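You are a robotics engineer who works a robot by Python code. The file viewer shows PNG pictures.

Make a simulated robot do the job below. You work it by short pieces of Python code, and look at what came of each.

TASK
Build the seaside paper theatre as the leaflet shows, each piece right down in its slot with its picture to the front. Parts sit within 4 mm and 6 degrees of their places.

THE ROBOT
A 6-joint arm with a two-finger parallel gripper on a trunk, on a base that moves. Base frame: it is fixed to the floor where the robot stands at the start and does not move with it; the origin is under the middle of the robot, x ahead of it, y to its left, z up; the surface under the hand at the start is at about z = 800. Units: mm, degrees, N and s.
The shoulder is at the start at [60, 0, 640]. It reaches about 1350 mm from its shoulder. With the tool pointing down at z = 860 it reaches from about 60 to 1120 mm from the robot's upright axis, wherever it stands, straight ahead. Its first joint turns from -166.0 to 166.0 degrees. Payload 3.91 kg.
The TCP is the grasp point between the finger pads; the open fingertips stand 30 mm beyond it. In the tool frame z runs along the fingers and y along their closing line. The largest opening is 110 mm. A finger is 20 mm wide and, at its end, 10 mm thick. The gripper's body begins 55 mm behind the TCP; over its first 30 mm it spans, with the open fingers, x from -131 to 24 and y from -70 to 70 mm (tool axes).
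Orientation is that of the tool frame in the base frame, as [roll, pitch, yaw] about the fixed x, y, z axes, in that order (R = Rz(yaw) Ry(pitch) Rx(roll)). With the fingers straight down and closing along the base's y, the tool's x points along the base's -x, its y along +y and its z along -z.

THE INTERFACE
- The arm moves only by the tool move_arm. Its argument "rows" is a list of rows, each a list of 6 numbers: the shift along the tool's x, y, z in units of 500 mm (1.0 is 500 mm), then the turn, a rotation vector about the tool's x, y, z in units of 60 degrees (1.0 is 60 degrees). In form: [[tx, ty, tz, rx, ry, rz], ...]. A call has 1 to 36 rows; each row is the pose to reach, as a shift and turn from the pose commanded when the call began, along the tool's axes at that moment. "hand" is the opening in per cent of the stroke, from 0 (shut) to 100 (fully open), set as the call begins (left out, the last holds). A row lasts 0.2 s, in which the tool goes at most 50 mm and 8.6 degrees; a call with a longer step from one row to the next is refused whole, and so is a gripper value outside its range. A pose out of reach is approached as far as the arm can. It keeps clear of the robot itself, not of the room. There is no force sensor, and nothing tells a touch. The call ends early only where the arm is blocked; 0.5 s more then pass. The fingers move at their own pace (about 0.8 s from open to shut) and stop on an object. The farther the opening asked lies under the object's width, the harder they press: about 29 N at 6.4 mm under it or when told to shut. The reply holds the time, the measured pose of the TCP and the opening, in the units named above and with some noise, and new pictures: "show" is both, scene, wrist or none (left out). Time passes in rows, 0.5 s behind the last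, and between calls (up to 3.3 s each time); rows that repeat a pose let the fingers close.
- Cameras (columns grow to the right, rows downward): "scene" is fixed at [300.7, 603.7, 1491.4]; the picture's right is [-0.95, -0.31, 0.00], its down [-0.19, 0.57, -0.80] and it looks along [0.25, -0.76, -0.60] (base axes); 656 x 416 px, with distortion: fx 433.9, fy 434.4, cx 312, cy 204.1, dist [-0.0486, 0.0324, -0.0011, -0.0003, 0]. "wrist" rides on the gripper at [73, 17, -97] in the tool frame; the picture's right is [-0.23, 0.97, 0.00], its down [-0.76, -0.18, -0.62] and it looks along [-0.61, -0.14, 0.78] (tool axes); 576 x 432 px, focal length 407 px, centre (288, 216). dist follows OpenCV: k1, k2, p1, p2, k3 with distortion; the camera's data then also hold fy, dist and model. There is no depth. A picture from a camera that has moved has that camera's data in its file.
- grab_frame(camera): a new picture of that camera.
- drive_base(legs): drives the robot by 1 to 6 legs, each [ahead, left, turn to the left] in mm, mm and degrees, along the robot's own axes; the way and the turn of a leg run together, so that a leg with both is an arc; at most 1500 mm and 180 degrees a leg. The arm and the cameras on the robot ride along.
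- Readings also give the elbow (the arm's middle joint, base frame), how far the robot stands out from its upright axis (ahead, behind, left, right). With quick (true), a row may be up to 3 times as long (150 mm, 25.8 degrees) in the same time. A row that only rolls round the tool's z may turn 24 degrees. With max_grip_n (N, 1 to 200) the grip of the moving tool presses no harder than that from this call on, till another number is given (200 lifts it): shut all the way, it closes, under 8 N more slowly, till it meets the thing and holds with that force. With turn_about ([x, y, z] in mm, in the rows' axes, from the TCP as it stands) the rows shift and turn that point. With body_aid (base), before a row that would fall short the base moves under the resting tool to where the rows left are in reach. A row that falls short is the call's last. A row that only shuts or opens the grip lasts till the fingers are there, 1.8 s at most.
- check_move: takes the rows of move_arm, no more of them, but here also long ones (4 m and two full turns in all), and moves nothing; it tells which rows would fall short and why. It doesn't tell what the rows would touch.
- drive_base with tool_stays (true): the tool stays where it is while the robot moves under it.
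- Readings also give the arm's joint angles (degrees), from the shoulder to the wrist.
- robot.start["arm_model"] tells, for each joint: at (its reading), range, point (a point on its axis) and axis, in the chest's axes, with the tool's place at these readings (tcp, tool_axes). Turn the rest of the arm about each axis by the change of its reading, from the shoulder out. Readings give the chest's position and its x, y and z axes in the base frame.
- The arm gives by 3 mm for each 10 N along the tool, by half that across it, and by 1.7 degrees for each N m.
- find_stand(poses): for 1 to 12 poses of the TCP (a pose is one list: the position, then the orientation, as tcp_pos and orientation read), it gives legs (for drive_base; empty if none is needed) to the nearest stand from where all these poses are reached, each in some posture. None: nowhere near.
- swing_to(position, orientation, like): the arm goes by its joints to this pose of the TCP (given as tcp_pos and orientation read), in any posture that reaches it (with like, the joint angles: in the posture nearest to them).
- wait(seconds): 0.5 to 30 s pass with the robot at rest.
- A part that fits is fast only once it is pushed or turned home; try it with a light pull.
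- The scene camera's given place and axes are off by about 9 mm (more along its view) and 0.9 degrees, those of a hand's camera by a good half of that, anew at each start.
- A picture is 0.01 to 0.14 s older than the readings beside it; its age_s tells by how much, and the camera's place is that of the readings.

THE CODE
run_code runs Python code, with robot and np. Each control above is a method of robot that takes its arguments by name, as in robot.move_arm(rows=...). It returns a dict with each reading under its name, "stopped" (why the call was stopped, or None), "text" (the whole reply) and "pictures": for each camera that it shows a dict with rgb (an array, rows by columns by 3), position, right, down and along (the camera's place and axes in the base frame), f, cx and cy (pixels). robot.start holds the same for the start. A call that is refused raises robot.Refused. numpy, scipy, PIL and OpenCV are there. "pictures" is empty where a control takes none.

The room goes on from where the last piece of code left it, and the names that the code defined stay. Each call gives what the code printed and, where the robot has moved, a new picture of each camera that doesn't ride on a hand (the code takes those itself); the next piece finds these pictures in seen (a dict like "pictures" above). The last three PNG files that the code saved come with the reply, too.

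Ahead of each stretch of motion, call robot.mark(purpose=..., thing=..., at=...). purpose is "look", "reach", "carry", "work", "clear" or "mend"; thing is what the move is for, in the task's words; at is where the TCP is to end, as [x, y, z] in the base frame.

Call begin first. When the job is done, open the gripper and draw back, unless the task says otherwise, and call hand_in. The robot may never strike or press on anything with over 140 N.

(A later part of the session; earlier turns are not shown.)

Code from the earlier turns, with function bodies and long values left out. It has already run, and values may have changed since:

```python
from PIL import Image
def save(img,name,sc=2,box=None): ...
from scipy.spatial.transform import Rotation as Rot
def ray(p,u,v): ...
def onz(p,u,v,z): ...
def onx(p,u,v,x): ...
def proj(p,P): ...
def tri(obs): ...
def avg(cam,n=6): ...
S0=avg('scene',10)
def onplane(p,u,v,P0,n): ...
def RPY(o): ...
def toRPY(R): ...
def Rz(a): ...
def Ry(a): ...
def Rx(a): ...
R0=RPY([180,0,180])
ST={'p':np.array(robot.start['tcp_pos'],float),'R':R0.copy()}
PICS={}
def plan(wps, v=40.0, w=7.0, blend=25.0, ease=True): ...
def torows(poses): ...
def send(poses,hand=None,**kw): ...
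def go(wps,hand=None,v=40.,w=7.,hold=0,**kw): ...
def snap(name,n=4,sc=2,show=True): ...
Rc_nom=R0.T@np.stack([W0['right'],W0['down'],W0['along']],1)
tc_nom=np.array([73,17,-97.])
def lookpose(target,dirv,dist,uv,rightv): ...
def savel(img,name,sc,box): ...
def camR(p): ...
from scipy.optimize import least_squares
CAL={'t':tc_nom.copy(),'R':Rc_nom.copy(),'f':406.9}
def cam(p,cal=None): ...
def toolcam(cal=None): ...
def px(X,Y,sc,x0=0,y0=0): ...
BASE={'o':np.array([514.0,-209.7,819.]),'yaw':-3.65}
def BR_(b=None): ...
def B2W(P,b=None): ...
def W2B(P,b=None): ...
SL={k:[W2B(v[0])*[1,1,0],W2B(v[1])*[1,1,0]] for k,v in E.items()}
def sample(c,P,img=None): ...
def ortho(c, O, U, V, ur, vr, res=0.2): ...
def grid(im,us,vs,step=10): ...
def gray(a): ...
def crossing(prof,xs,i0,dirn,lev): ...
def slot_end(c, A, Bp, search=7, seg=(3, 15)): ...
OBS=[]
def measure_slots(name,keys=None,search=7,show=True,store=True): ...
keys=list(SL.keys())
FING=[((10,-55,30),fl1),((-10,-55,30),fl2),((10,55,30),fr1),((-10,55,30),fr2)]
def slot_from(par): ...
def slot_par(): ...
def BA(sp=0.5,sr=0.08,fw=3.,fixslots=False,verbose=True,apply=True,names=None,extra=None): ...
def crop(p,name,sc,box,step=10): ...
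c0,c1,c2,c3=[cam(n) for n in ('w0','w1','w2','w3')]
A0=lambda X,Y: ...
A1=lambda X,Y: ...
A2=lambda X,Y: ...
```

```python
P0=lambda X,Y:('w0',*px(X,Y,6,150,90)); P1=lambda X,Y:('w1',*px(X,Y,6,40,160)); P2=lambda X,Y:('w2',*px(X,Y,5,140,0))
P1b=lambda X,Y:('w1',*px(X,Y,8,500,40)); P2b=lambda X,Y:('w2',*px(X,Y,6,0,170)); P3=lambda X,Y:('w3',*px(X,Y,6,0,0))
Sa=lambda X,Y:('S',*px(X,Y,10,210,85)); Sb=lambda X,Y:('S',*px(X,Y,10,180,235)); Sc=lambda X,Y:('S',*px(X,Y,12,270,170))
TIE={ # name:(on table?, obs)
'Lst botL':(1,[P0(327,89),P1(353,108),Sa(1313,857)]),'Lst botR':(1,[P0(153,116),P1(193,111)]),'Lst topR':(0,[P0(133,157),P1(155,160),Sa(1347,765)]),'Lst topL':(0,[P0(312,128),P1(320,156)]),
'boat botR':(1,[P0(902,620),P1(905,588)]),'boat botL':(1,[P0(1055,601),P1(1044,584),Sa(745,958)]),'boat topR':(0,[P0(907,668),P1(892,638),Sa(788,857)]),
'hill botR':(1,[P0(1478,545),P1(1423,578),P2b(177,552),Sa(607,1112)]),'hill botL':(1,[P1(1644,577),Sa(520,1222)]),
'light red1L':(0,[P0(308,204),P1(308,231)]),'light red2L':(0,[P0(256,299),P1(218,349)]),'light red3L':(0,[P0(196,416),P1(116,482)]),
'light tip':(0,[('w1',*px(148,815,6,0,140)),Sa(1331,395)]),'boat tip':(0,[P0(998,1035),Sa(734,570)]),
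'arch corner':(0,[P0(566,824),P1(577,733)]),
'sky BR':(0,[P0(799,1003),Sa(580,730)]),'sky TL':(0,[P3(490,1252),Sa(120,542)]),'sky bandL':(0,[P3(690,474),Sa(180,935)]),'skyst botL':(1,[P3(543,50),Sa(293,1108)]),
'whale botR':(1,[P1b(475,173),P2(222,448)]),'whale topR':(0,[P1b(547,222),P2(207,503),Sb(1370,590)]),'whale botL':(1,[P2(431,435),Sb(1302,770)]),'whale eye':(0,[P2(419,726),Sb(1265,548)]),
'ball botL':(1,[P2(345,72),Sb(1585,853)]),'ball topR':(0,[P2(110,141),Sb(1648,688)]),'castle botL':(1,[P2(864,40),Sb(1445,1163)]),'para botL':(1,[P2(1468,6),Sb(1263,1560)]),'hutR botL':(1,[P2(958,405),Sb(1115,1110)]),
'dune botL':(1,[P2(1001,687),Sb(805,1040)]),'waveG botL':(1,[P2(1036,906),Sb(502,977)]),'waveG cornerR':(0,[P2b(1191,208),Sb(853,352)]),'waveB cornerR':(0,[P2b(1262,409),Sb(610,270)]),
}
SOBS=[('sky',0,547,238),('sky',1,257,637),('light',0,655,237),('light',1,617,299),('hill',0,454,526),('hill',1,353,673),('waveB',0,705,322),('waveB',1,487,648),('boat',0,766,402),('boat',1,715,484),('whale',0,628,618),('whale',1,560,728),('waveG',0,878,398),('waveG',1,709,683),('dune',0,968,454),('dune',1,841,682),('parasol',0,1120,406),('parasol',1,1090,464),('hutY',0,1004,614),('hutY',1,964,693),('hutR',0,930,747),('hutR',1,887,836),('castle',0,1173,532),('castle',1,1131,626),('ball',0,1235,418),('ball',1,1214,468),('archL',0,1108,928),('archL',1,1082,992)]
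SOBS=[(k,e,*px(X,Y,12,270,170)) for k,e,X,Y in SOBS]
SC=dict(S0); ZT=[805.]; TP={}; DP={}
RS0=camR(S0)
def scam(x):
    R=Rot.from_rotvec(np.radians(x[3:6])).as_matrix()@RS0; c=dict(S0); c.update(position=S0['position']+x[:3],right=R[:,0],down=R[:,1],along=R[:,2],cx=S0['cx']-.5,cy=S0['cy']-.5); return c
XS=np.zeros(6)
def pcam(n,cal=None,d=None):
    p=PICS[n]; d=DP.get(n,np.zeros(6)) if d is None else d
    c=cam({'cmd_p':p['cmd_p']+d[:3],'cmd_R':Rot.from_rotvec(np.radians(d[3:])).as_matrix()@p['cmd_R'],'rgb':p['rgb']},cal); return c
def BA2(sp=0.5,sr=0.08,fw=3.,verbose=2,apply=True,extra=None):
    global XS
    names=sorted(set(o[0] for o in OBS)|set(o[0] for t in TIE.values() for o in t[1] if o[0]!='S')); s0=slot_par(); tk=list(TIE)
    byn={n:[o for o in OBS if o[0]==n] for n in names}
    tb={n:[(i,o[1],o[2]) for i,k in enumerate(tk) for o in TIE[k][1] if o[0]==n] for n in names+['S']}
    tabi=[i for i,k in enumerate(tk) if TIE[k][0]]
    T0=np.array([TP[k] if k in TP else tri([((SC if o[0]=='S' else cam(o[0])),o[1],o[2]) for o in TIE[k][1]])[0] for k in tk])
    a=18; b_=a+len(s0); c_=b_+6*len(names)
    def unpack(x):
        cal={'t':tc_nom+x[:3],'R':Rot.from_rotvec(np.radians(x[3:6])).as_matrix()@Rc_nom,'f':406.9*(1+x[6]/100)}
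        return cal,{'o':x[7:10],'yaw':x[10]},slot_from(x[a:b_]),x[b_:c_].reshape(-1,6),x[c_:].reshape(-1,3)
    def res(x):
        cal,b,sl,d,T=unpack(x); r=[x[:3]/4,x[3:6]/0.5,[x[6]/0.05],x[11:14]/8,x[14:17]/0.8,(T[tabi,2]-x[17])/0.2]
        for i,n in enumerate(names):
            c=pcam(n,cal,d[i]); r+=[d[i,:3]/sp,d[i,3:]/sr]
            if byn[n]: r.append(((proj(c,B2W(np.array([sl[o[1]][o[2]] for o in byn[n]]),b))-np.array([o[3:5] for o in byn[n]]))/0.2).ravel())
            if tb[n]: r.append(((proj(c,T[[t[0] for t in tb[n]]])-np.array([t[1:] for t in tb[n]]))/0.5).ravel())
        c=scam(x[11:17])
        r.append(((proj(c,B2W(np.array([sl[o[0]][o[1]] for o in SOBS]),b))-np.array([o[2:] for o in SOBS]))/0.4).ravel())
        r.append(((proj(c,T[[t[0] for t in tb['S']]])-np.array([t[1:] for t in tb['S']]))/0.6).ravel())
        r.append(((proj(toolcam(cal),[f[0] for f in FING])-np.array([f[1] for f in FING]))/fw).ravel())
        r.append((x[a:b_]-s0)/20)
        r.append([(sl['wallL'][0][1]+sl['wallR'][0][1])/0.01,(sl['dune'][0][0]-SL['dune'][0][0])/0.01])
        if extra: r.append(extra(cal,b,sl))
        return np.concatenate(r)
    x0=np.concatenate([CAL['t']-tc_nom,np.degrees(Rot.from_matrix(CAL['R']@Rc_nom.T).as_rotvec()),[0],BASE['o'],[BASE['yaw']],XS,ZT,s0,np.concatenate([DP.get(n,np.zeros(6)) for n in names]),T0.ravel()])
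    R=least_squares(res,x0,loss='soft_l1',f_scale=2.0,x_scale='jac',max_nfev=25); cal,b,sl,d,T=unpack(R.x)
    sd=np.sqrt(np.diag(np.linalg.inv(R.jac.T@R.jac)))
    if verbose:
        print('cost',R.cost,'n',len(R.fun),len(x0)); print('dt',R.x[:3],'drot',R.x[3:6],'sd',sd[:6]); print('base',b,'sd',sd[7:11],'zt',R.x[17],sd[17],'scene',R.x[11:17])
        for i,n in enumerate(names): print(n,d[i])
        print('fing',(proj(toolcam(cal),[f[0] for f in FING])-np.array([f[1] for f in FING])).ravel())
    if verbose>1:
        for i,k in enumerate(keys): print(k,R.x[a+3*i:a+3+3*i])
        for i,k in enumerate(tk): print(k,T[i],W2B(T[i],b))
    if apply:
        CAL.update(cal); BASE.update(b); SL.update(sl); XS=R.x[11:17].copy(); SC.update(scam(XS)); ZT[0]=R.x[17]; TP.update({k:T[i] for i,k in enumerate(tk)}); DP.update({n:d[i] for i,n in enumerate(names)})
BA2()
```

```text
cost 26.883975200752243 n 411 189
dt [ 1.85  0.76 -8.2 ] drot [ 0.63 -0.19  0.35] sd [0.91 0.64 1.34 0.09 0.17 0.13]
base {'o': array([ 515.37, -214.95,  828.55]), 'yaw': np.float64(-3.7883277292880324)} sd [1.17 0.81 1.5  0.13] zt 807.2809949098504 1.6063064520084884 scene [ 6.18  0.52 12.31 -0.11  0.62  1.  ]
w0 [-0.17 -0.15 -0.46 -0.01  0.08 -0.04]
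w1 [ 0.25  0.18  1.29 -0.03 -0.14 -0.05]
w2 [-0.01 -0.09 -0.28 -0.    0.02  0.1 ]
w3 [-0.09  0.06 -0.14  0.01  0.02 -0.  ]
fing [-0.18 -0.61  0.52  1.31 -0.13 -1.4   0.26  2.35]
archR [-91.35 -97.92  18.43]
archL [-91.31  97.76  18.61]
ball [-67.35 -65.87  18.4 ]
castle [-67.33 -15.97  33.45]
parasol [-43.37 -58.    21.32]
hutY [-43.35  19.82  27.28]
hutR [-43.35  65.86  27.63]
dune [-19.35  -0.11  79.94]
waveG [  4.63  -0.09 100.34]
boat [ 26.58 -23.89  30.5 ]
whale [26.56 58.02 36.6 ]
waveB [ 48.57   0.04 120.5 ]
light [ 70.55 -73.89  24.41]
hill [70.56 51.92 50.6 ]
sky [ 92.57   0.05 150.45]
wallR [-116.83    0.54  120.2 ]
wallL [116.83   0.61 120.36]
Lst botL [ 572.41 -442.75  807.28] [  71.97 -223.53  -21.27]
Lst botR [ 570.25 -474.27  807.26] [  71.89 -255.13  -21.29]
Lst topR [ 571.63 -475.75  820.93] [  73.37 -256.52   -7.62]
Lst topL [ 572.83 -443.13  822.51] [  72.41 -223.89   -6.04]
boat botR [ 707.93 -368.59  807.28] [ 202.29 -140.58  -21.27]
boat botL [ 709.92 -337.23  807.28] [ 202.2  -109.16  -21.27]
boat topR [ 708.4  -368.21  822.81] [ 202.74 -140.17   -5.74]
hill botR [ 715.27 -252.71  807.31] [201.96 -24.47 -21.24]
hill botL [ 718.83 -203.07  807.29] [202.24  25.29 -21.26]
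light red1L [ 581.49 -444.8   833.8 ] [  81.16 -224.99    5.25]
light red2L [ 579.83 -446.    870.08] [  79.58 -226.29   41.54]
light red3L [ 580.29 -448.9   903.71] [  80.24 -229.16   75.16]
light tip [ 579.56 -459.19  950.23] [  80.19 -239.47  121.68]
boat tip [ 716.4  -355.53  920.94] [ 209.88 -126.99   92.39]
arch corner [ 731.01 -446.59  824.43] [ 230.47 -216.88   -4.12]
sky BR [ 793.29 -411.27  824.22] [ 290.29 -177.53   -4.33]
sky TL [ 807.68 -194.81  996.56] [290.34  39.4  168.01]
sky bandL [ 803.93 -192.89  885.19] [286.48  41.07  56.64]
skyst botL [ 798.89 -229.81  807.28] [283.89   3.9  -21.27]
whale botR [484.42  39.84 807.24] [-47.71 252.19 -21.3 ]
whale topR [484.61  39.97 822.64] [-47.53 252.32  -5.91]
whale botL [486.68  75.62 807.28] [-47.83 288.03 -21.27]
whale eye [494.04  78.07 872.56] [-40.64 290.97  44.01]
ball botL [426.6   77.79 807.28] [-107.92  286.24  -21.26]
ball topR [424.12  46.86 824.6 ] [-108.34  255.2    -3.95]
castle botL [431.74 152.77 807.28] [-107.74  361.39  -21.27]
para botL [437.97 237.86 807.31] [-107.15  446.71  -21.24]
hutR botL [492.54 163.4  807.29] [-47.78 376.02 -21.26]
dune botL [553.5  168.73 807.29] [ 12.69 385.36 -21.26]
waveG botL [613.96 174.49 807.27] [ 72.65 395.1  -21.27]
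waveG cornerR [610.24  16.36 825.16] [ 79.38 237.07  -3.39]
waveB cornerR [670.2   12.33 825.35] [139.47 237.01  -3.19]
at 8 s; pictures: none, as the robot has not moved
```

```python
def face(c,xB,yr,zr,res=0.2,step=10):
    # view from the front: columns from +y (left) to -y ; rows from top down ; z relative to the table
    O=B2W([xB,0,0]); O[2]=ZT[0]
    im,us,vs=ortho(c,O,BR_()[:,1],[0,0,1.],yr,zr,res); return grid(im,us,vs,step)
def vst(ims):
    w=max(i.shape[1] for i in ims); return np.vstack([np.pad(i,((0,4),(0,w-i.shape[1]),(0,0))) for i in ims])
def hst(ims):
    h=max(i.shape[0] for i in ims); return np.hstack([np.pad(i,((0,h-i.shape[0]),(0,4),(0,0))) for i in ims])
def sv(im,n): Image.fromarray(np.clip(im,0,255).astype(np.uint8)).save(n)
c0,c1,c2,c3=[pcam(n) for n in ('w0','w1','w2','w3')]
for k,qs in {'ball':[(110,141),(334,125),(343,180),(119,190),(328,247)],'hutR':[(768,473),(963,463),(962,503),(769,511)],'para':[(1239,70),(1486,53),(1480,108),(1246,123),(1240,148),(1238,192),(1465,182)]}.items():
    print(k,[W2B(onz(c2,*px(*q,5,140,0),ZT[0]+15)).round(1)[:2].tolist() for q in qs])
sv(vst([face(c2,-100.5,(470,230),(90,0),0.16),face(c2,-40.5,(470,230),(90,0),0.16)]),'a.png')
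sv(vst([face(c2,20,(470,225),(50,0),0.16),face(c2,80,(470,225),(60,0),0.16),face(c2,140,(470,225),(80,0),0.16)]),'b.png')
sv(vst([face(c0,209.5,(70,-170),(125,0),0.2),hst([face(c1,79.5,(-210,-270),(150,0),0.2),face(c0,79.5,(-210,-270),(150,0),0.2),face(c3,209.5,(70,-50),(125,0),0.2)])]),'c.png')
```

```text
ball [[-107.2, 254.4], [-107.5, 286.5], [-99.6, 286.0], [-100.2, 253.6], [-89.7, 281.7]]
hutR [[-47.0, 344.4], [-46.9, 375.9], [-39.3, 375.9], [-39.8, 344.1]]
para [[-107.1, 412.3], [-107.3, 445.8], [-99.7, 446.6], [-99.6, 414.3], [-96.1, 413.9], [-89.6, 414.4], [-89.0, 446.8]]
at 8 s; pictures: a.png, b.png, c.png
```

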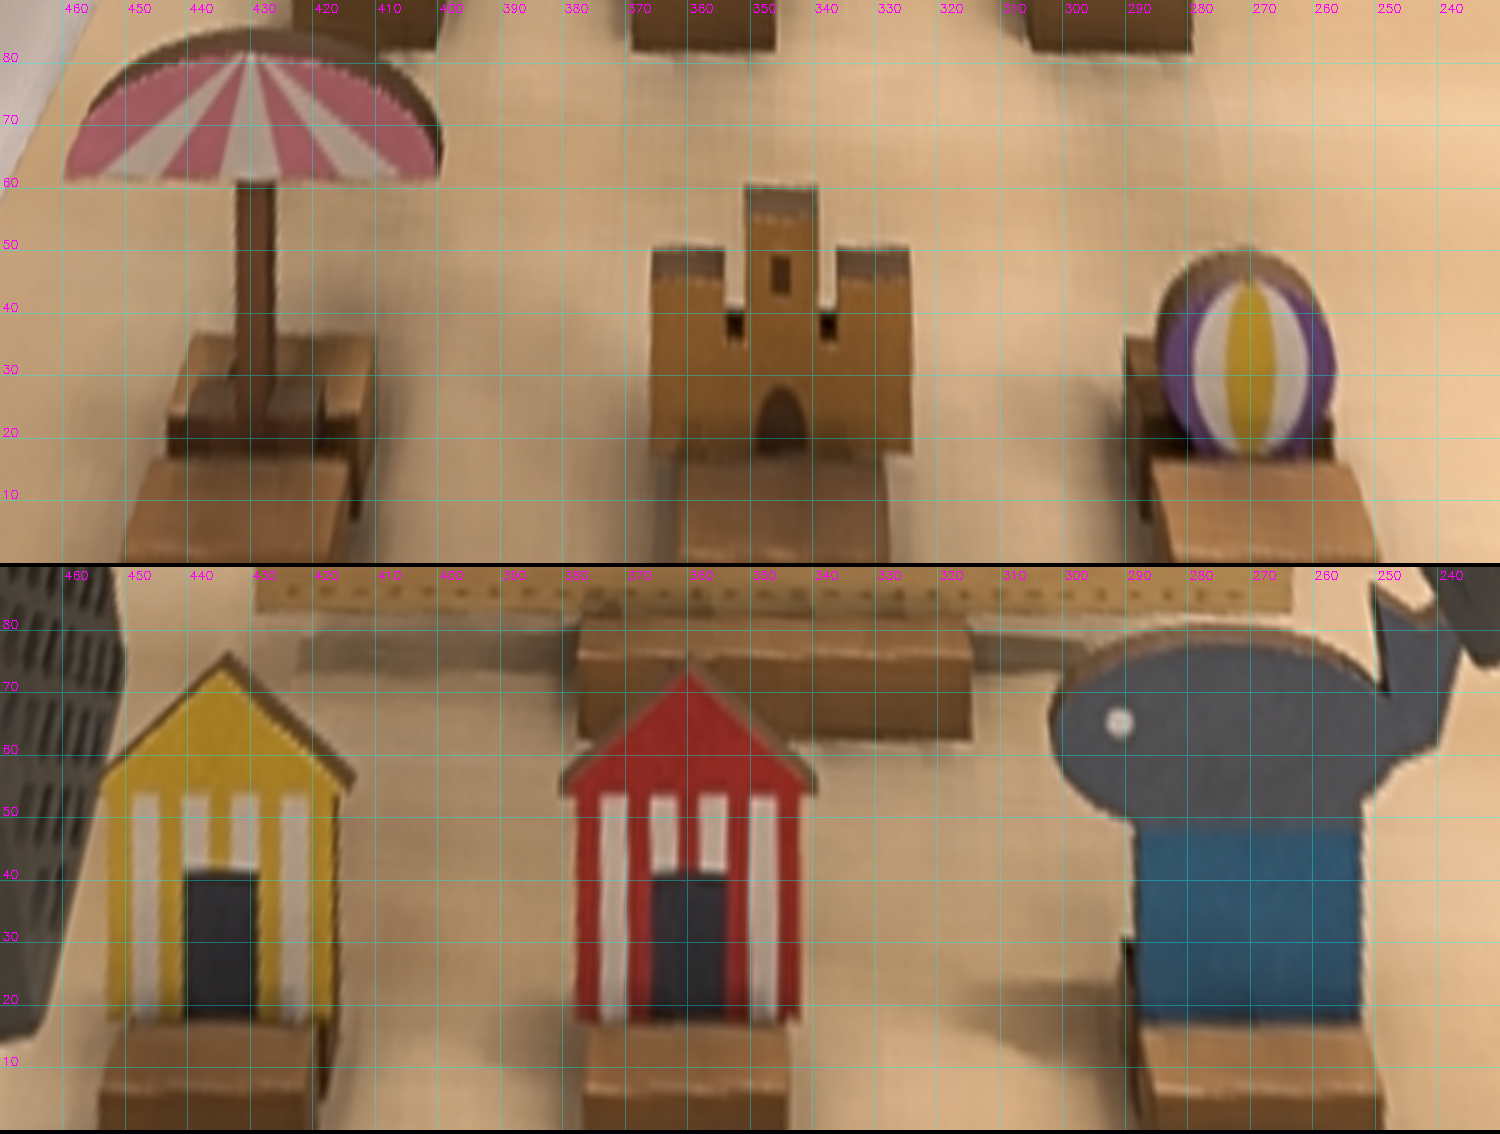

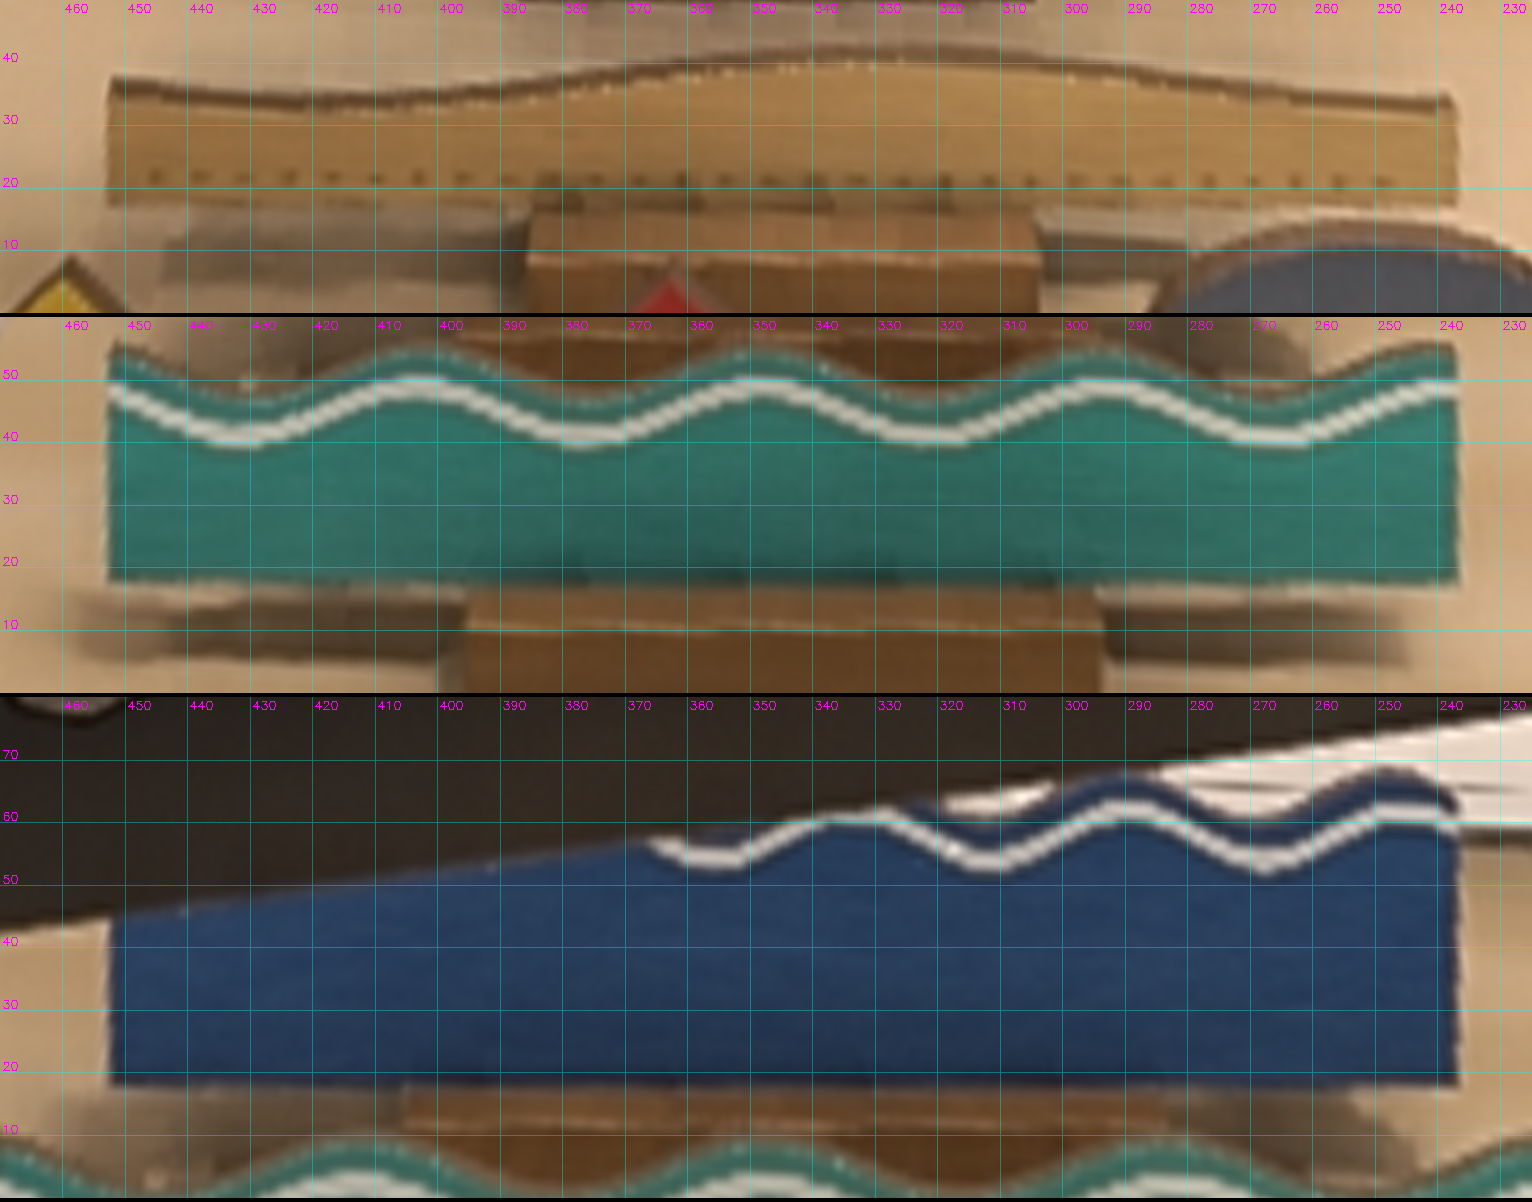

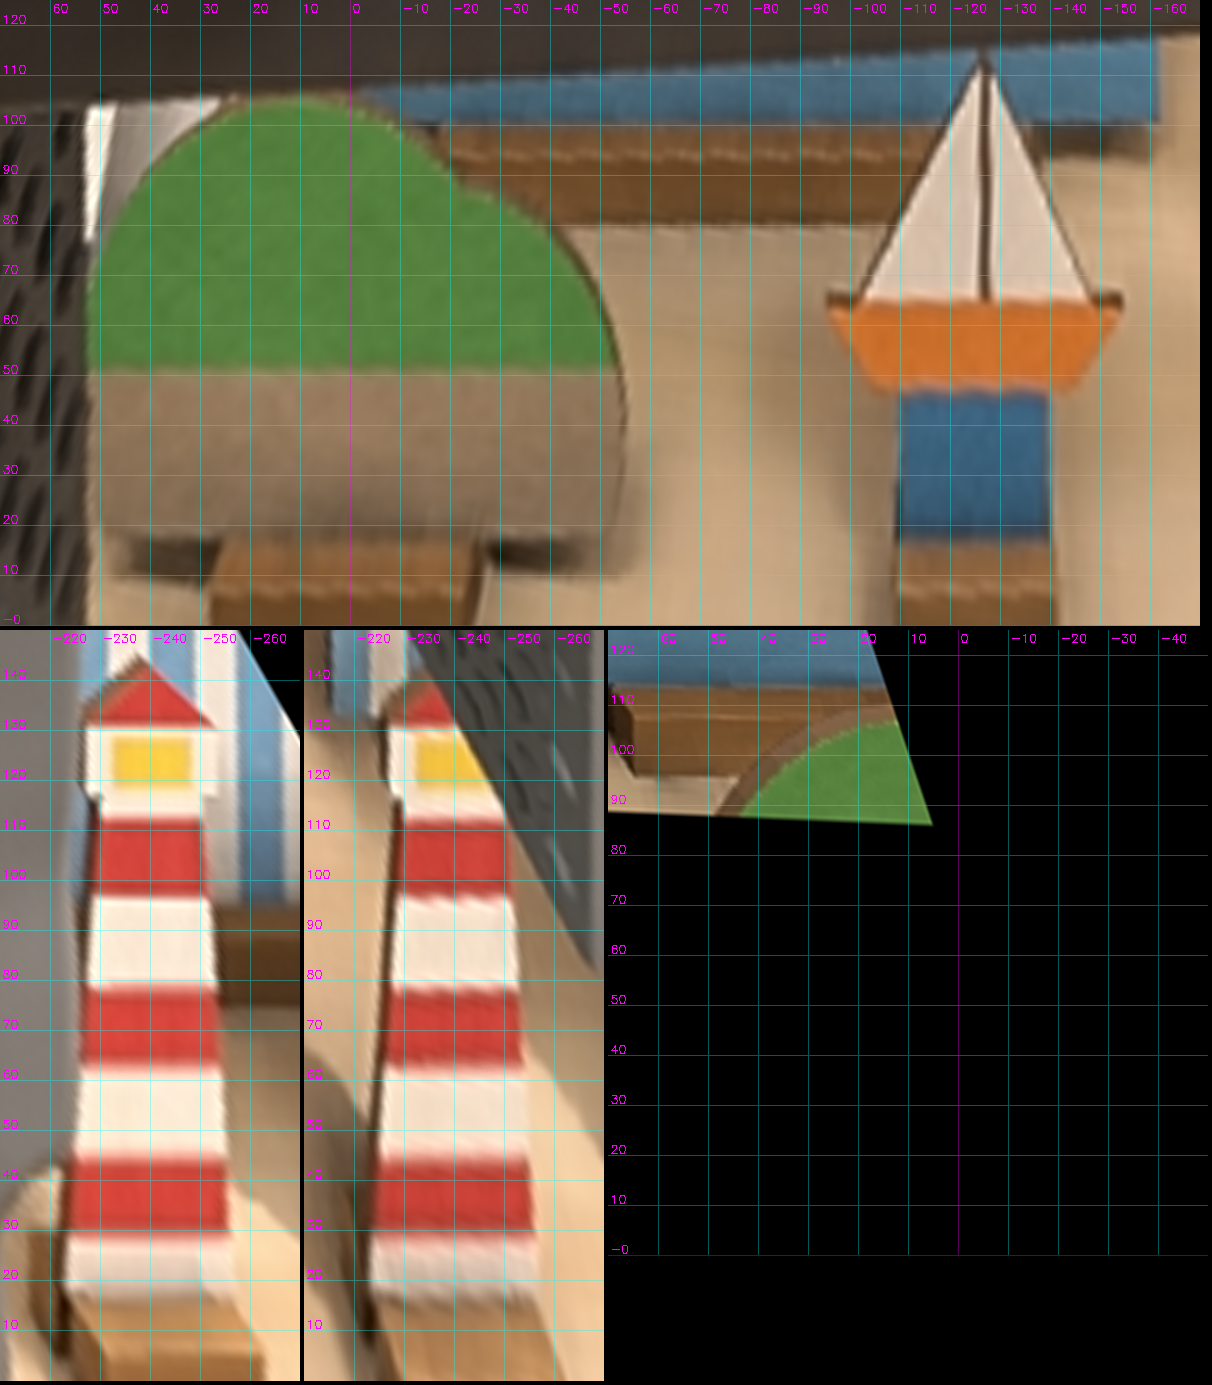

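```python
S3=avg('scene',6); S3['cmd_p']=ST['p'].copy(); S3['Rt']=ST['R'].copy()
MA=np.array([[0,-1,0],[-1,0,0],[0,0,-1.]]).T; MB=np.array([[0,1,0],[1,0,0],[0,0,-1.]]).T
def pose(tip,M=MA,tilt=0.,yaw=0.,lean=0.):
    # tip: fingertip centre in theatre-base frame; tilt about base x (+ : hand leans to -y), lean about base y
    R=BR_()@Rz(yaw)@Ry(lean)@Rx(tilt)@M
    return B2W(tip)-R[:,2]*30, R
def tipB(p=None,R=None):
    p=ST['p'] if p is None else p; R=ST['R'] if R is None else R
    return W2B(p+R[:,2]*30)
def TB(): return ZT[0]-BASE['o'][2]
def mark(purpose,thing,p): robot.mark(purpose=purpose,thing=thing,at=[round(float(x),1) for x in p])
def ssnap(name):
    s=avg('scene',6); c=dict(SC); c['rgb']=s['rgb']; c['tp']=ST['p'].copy(); c['tR']=ST['R'].copy(); SP[name]=c; return c
SP={}; ssnap('w3'); SP['w0']=dict(SC,rgb=S0['rgb'],tp=PICS['w0']['cmd_p'],tR=R0)
p_,R_=pose([80.7,-239.5,TB()+142+18])
print(robot.check_move(rows=torows([(p_,R_)]))['text'])
mark('reach','lighthouse',pose([80.7,-239.5,TB()+112])[0])
pm,Rm=pose([95,-190,TB()+142+45],yaw=-10)
go([(pm,Rm),(p_,R_)],hand=24,w=8)
snap('light_a',sc=2.5); ssnap('light_a')
crop(SP['light_a'],'b.png',6,(270,0,440,200))
```

```text
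every row is in reach
t 11.4 cmd [ 580.07 -459.26  997.28] err [-3.47 -0.34  2.22] rot [0.09, -0.11, -0.01] open 26.2 J [41.7, 9.0, 0.0, 86.9, 0.2, 83.9, -128.0] stop None
at 11 s; pictures: scene, light_a.png, b.png
```

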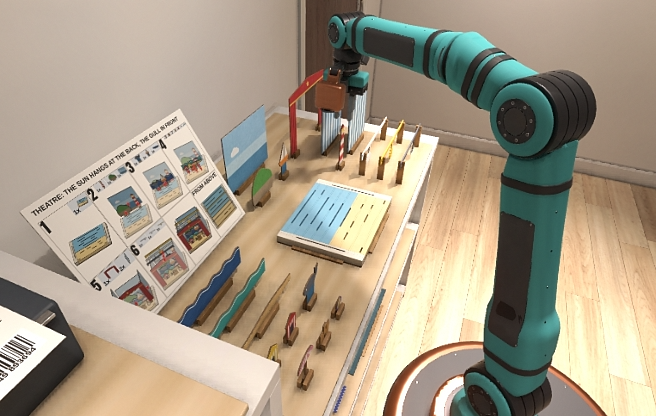

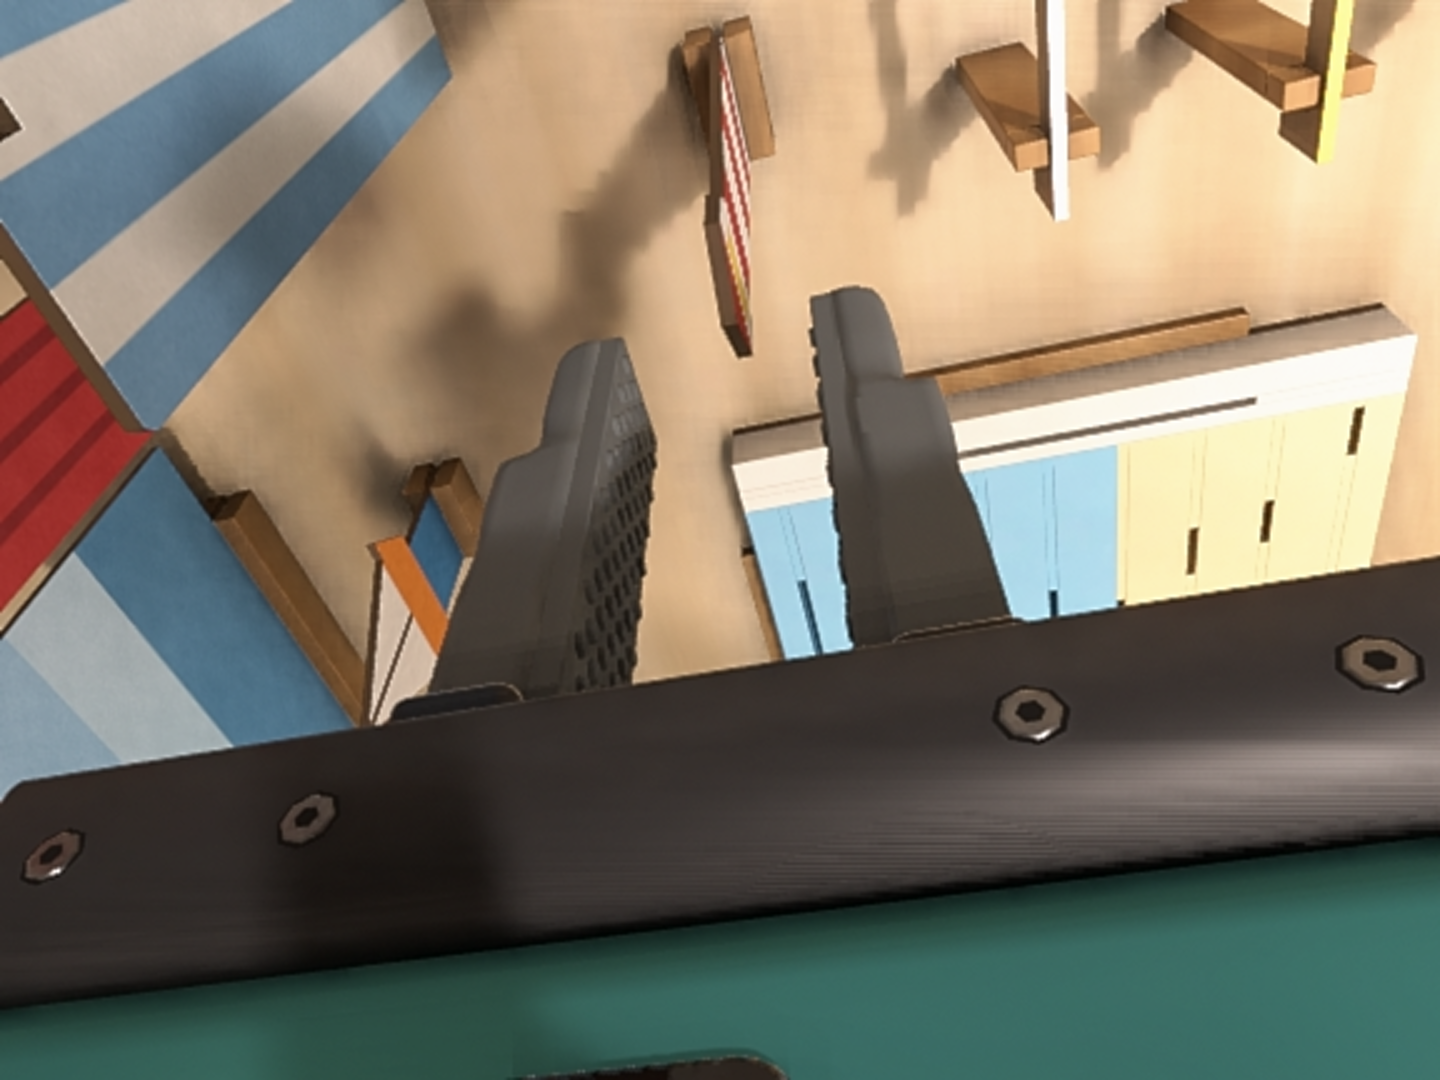

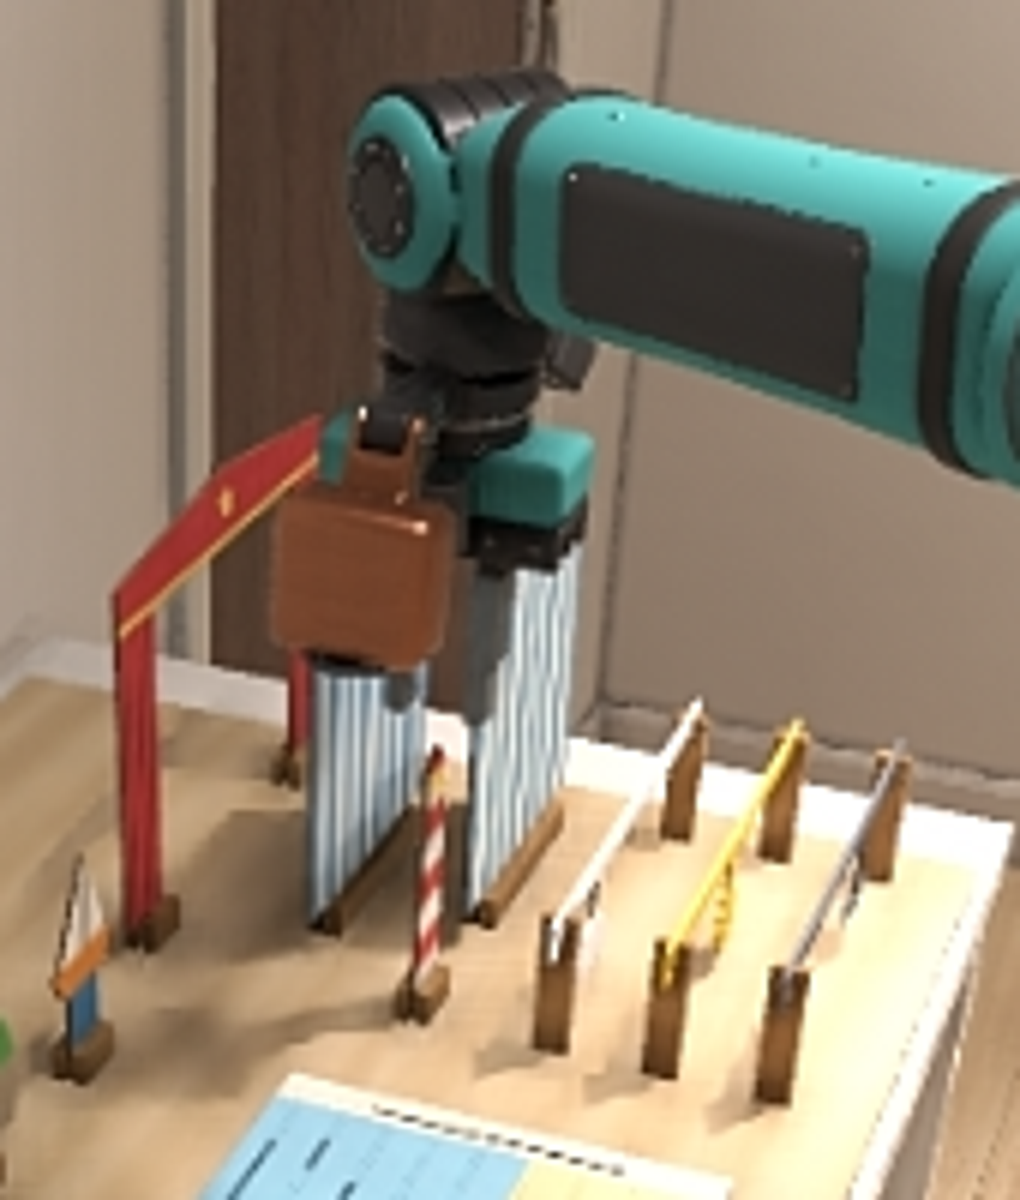

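```python
_=measure_slots('light_a')
crop('light_a','a.png',9,(215,0,400,160))
def tool_ortho(name,axis,val,r1,r2,res=0.25):
    c=SP[name]; R=c['tR']; 
    if axis=='x': im,us,vs=ortho(c,c['tp']+R[:,0]*val,R[:,1],R[:,2],r1,r2,res)
    else: im,us,vs=ortho(c,c['tp']+R[:,1]*val,R[:,0],R[:,2],r1,r2,res)
    return grid(im,us,vs,20)
sv(hst([tool_ortho('light_a','x',-131,(-90,90),(-230,40)),tool_ortho('light_a','x',-24,(-90,90),(-230,40))]),'b.png')
sv(hst([tool_ortho('w0','y',38,(-150,110),(-230,40),0.33),tool_ortho('w3','y',38,(-150,110),(-230,40),0.33)]),'c.png')
```

```text
archR 0 d [1.8 0.3] w 2.75 c 185 [543.44 162.6 ]
archR 1 d [ 1.8 -0.2] w 2.77 c 187 [540.07 181.27]
ball 0 d [ 1.55 -0.15] w 2.71 c 195 [507.26 199.91]
ball 1 d [ 1.55 -0.6 ] w 2.68 c 198 [505.23 216.23]
parasol 0 d [ 1.33 -0.12] w 2.85 c 169 [477.11 210.87]
parasol 1 d [ 1.31 -0.32] w 2.84 c 169 [475.89 229.15]
waveG 0 d [ 0.83 -0.01] w 2.58 c 131 [420.81 235.99]
code10:47: RuntimeWarning: Mean of empty slice.
  pu=g[abs(vs-vc)<0.6].mean(0); j0=np.argmin(abs(us-(search+1))); lo2=np.median(pu[m]); hi=min(a,b)
numpy/_core/_methods.py:136: RuntimeWarning: invalid value encountered in divide
  ret = um.true_divide(
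sky 0 d [ 0.02 -0.15] w 2.90 c 146 [320.1  231.86]
wallR 0 d [1.41 0.03] w 2.70 c 149 [502.04 159.72]
at 11 s; pictures: a.png, b.png, c.png
```

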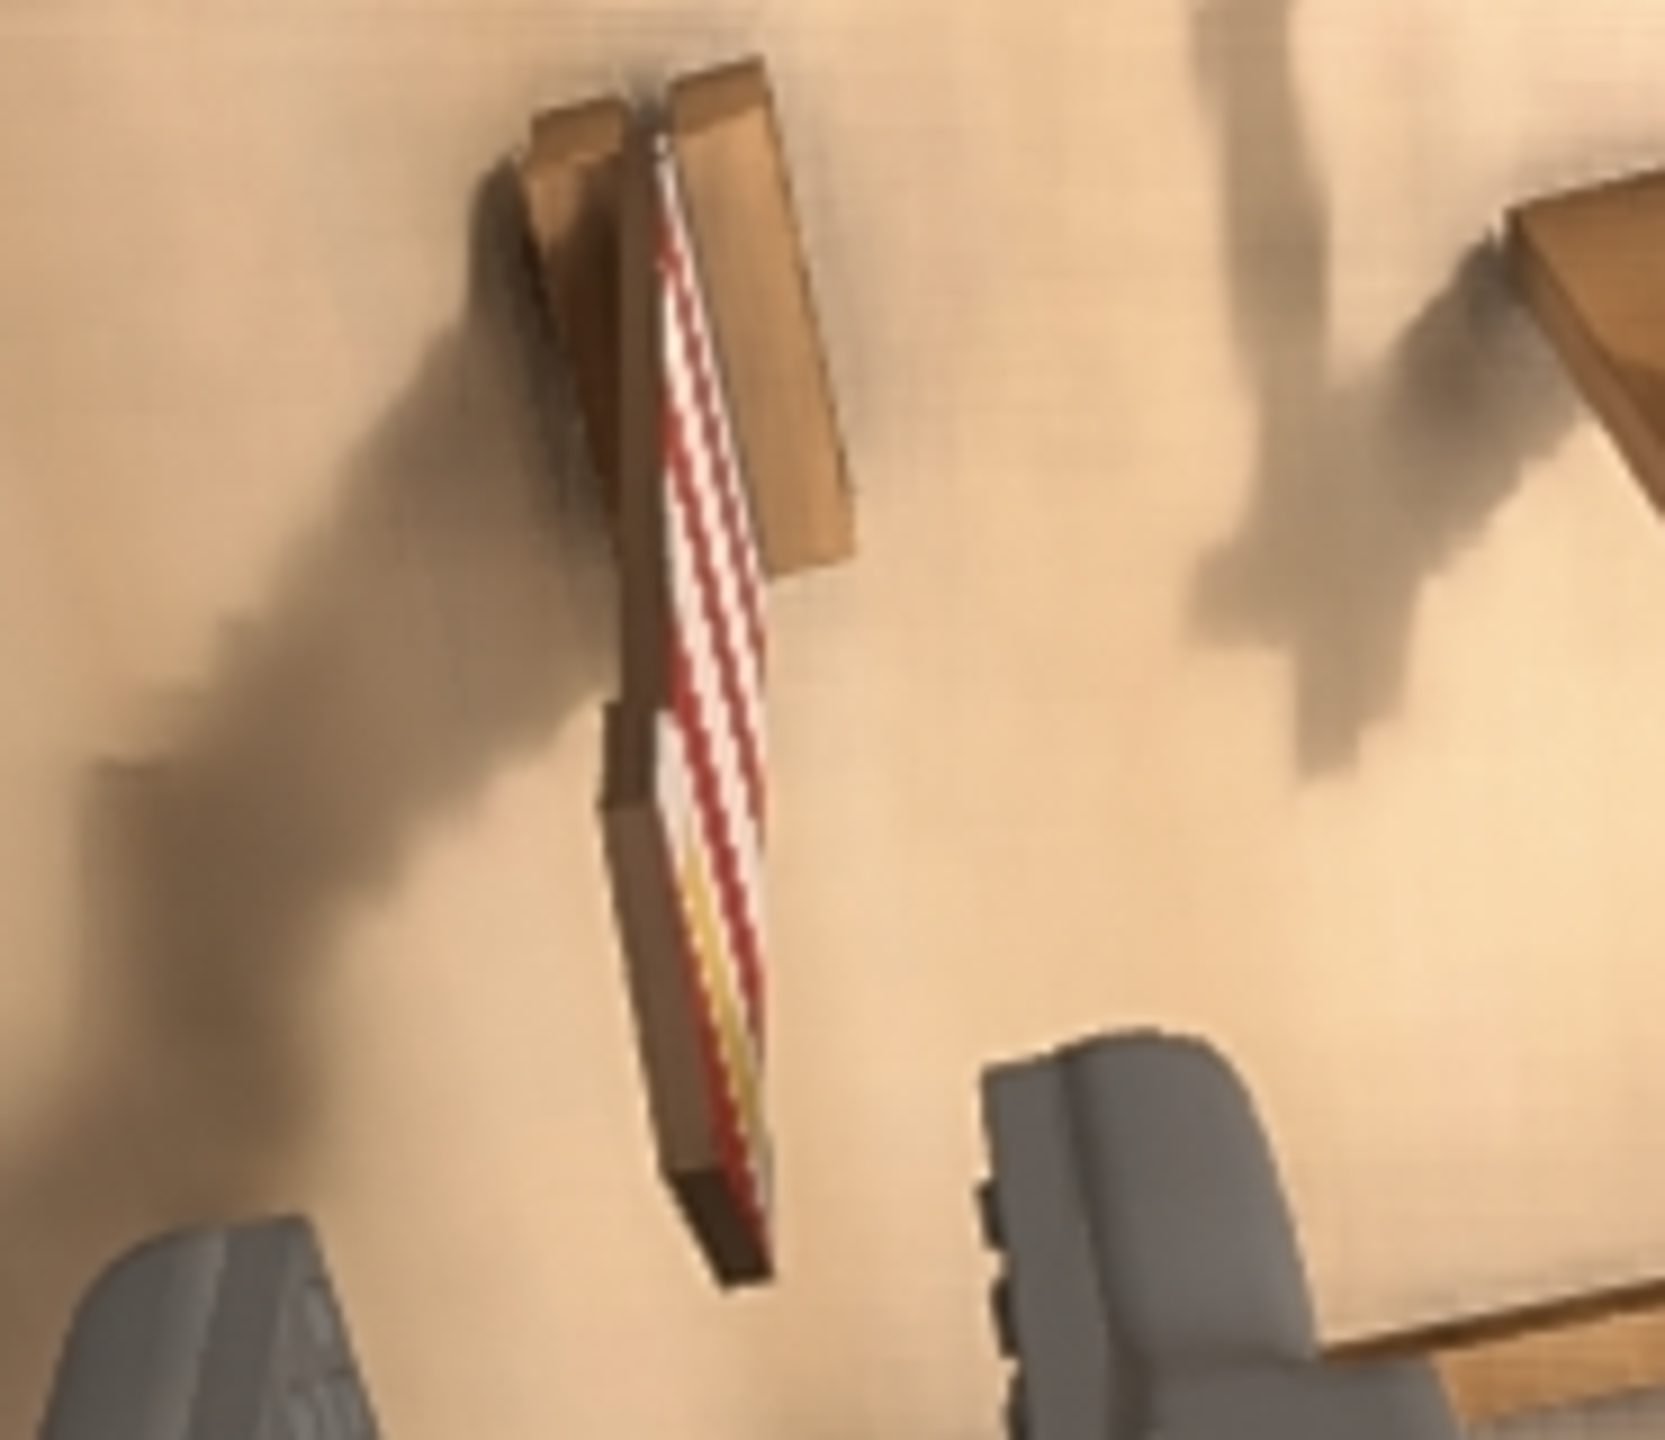

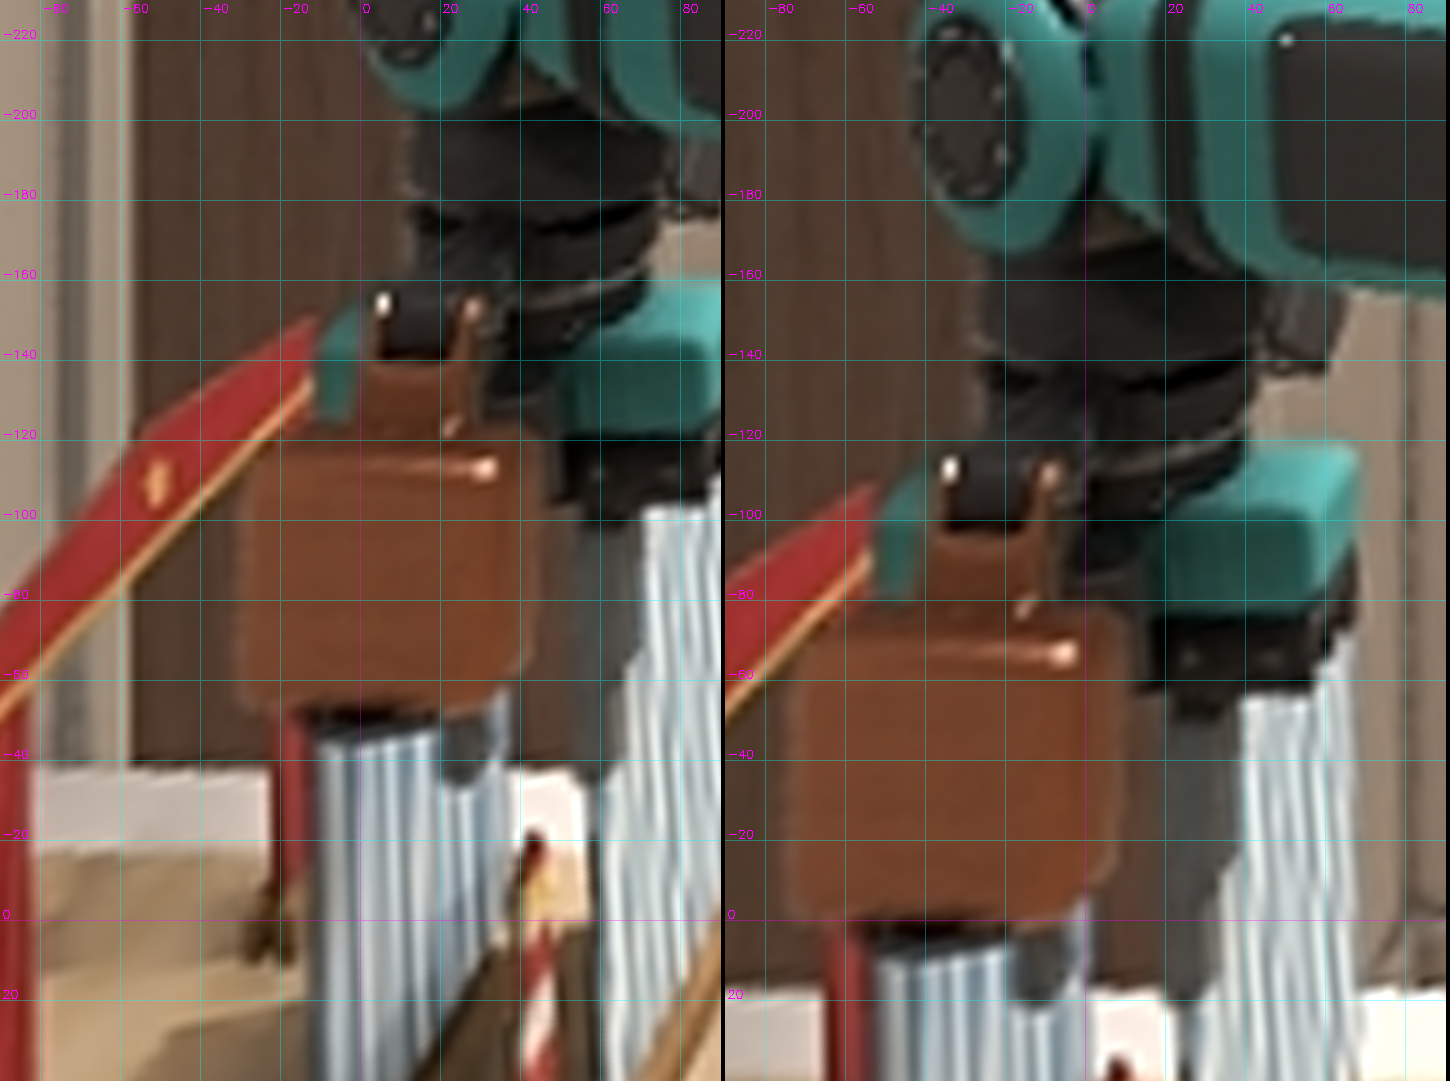

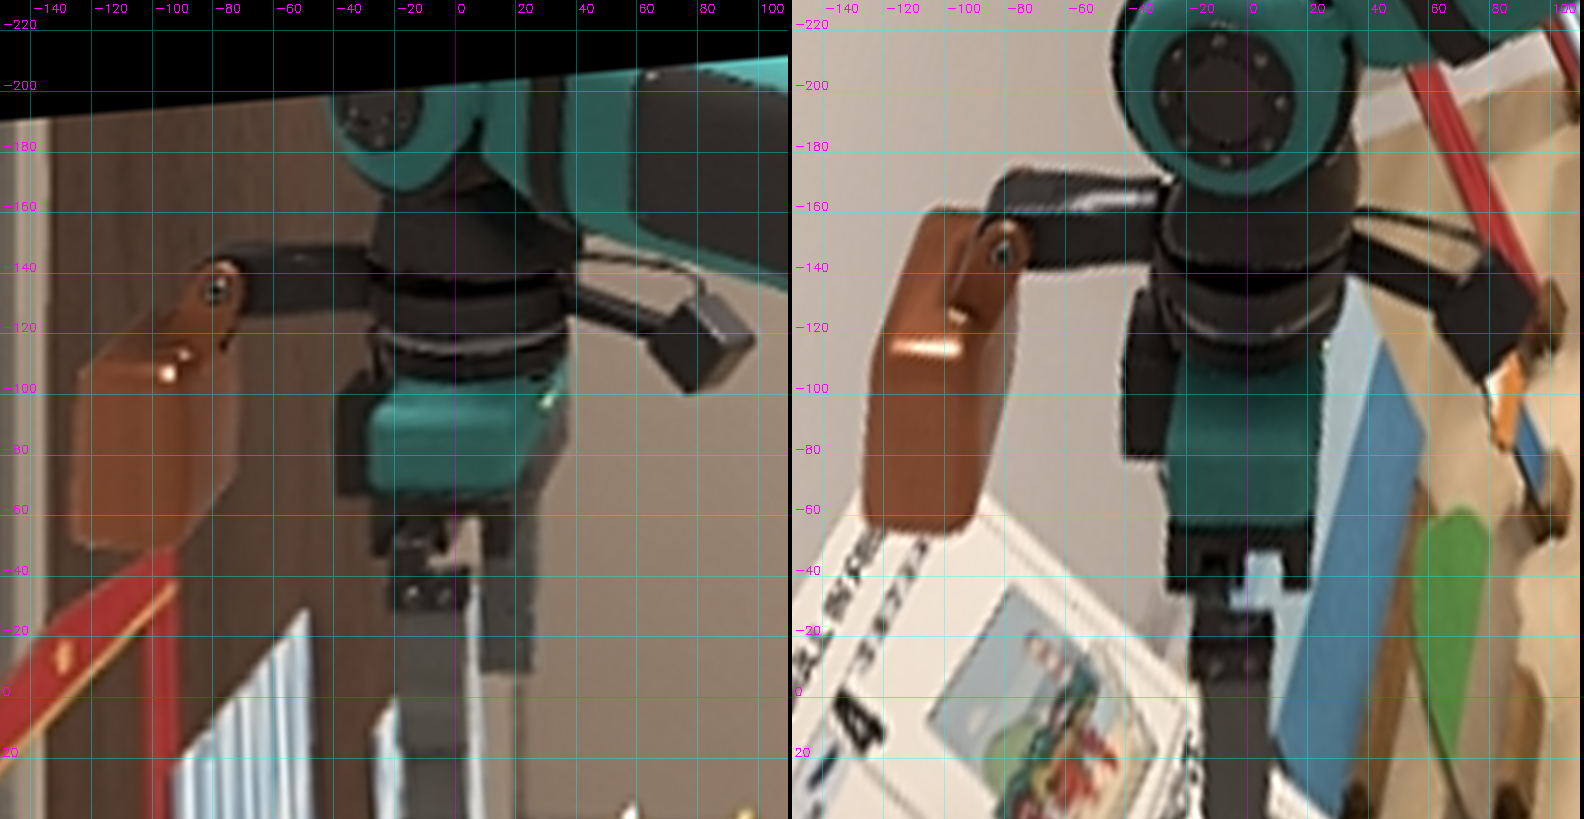

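```python
PL=lambda X,Y:('light_a',*px(X,Y,9,215,0))
TIE['Lst botR'][1].append(PL(763,56)); TIE['Lst topR'][1].append(PL(767,103)); TIE['Lst topL'][1].append(PL(855,553)); TIE['light tip'][1].append(PL(720,1166))
PL2=lambda X,Y:('light_a',*px(X,Y,2.5,0,0))
TIE['boat botR'][1].append(PL2(457,457))
FING+=[((10,13.2,30),px(982,1070,9,215,0)),((10,-13.2,30),px(305,1214,9,215,0))]
BA2(verbose=1)
print({k:W2B(TP[k]) for k in ['Lst botR','Lst topR','Lst topL','light tip','boat botR','sky TL']})
c=pcam('light_a'); ZS=ZT[0]
for nm,q,z in [('tip f',(720,1166),142),('tip b',(661,1172),142),('eaveR f',(652,800),130.5),('eaveR b',(600,806),130.5),('eaveL f',(772,1278),130.5),('eaveL b',(722,1288),130.5),('st f in',(675,140),16),('st b out',(522,175),16),('st b in',(620,150),16),('st f in far',(770,578),16),('st f out',(767,103),16),('st f out far',(855,553),16)]:
    print(nm,W2B(onz(c,*px(*q,9,215,0),ZS+z)))
print('tips',tipB())
```

```text
cost 36.47388435624266 n 449 195
dt [ 2.18  0.66 -8.77] drot [ 0.53 -0.14  0.29] sd [0.7  0.52 1.12 0.07 0.11 0.1 ]
base {'o': array([ 514.78, -214.39,  828.4 ]), 'yaw': np.float64(-3.7819613501323426)} sd [0.57 0.47 1.14 0.11] zt 806.9986379884007 1.1987102947820398 scene [ 6.18  1.1  12.53 -0.1   0.66  0.98]
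light_a [-0.11 -0.19  1.06  0.01  0.06  0.07]
w0 [-0.06 -0.13 -1.32 -0.02  0.08 -0.06]
w1 [ 0.39  0.3   0.61 -0.06 -0.15 -0.07]
w2 [-0.12 -0.04 -0.33 -0.01  0.02  0.07]
w3 [-0.11  0.08 -0.18  0.02  0.02 -0.  ]
fing [ 0.1  -0.22  0.65  1.56 -1.19 -0.61 -0.76  2.84 -3.38  0.16  1.36 -0.74]
{'Lst botR': array([  71.94, -255.08,  -21.45]), 'Lst topR': array([  72.08, -255.29,   -5.85]), 'Lst topL': array([  72.03, -223.49,   -5.62]), 'light tip': array([  79.83, -239.2 ,  121.63]), 'boat botR': array([ 202.16, -140.46,  -21.41]), 'sky TL': array([290.4 ,  39.27, 168.1 ])}
tip f [  79.89 -238.73  120.6 ]
tip b [  82.63 -239.05  120.6 ]
eaveR f [  80.08 -252.02  109.1 ]
eaveR b [  82.51 -252.29  109.1 ]
eaveL f [  79.88 -226.34  109.1 ]
eaveL b [  82.48 -226.36  109.1 ]
st f in [  78.71 -254.55   -5.4 ]
st b out [  89.8 -254.8   -5.4]
st b in [  82.65 -254.8    -5.4 ]
st f in far [  78.62 -223.2    -5.4 ]
st f out [  71.89 -255.4    -5.4 ]
st f out far [  71.98 -223.56   -5.4 ]
tips [  81.3  -240.03  138.88]
at 11 s; pictures: none, as the robot has not moved
```

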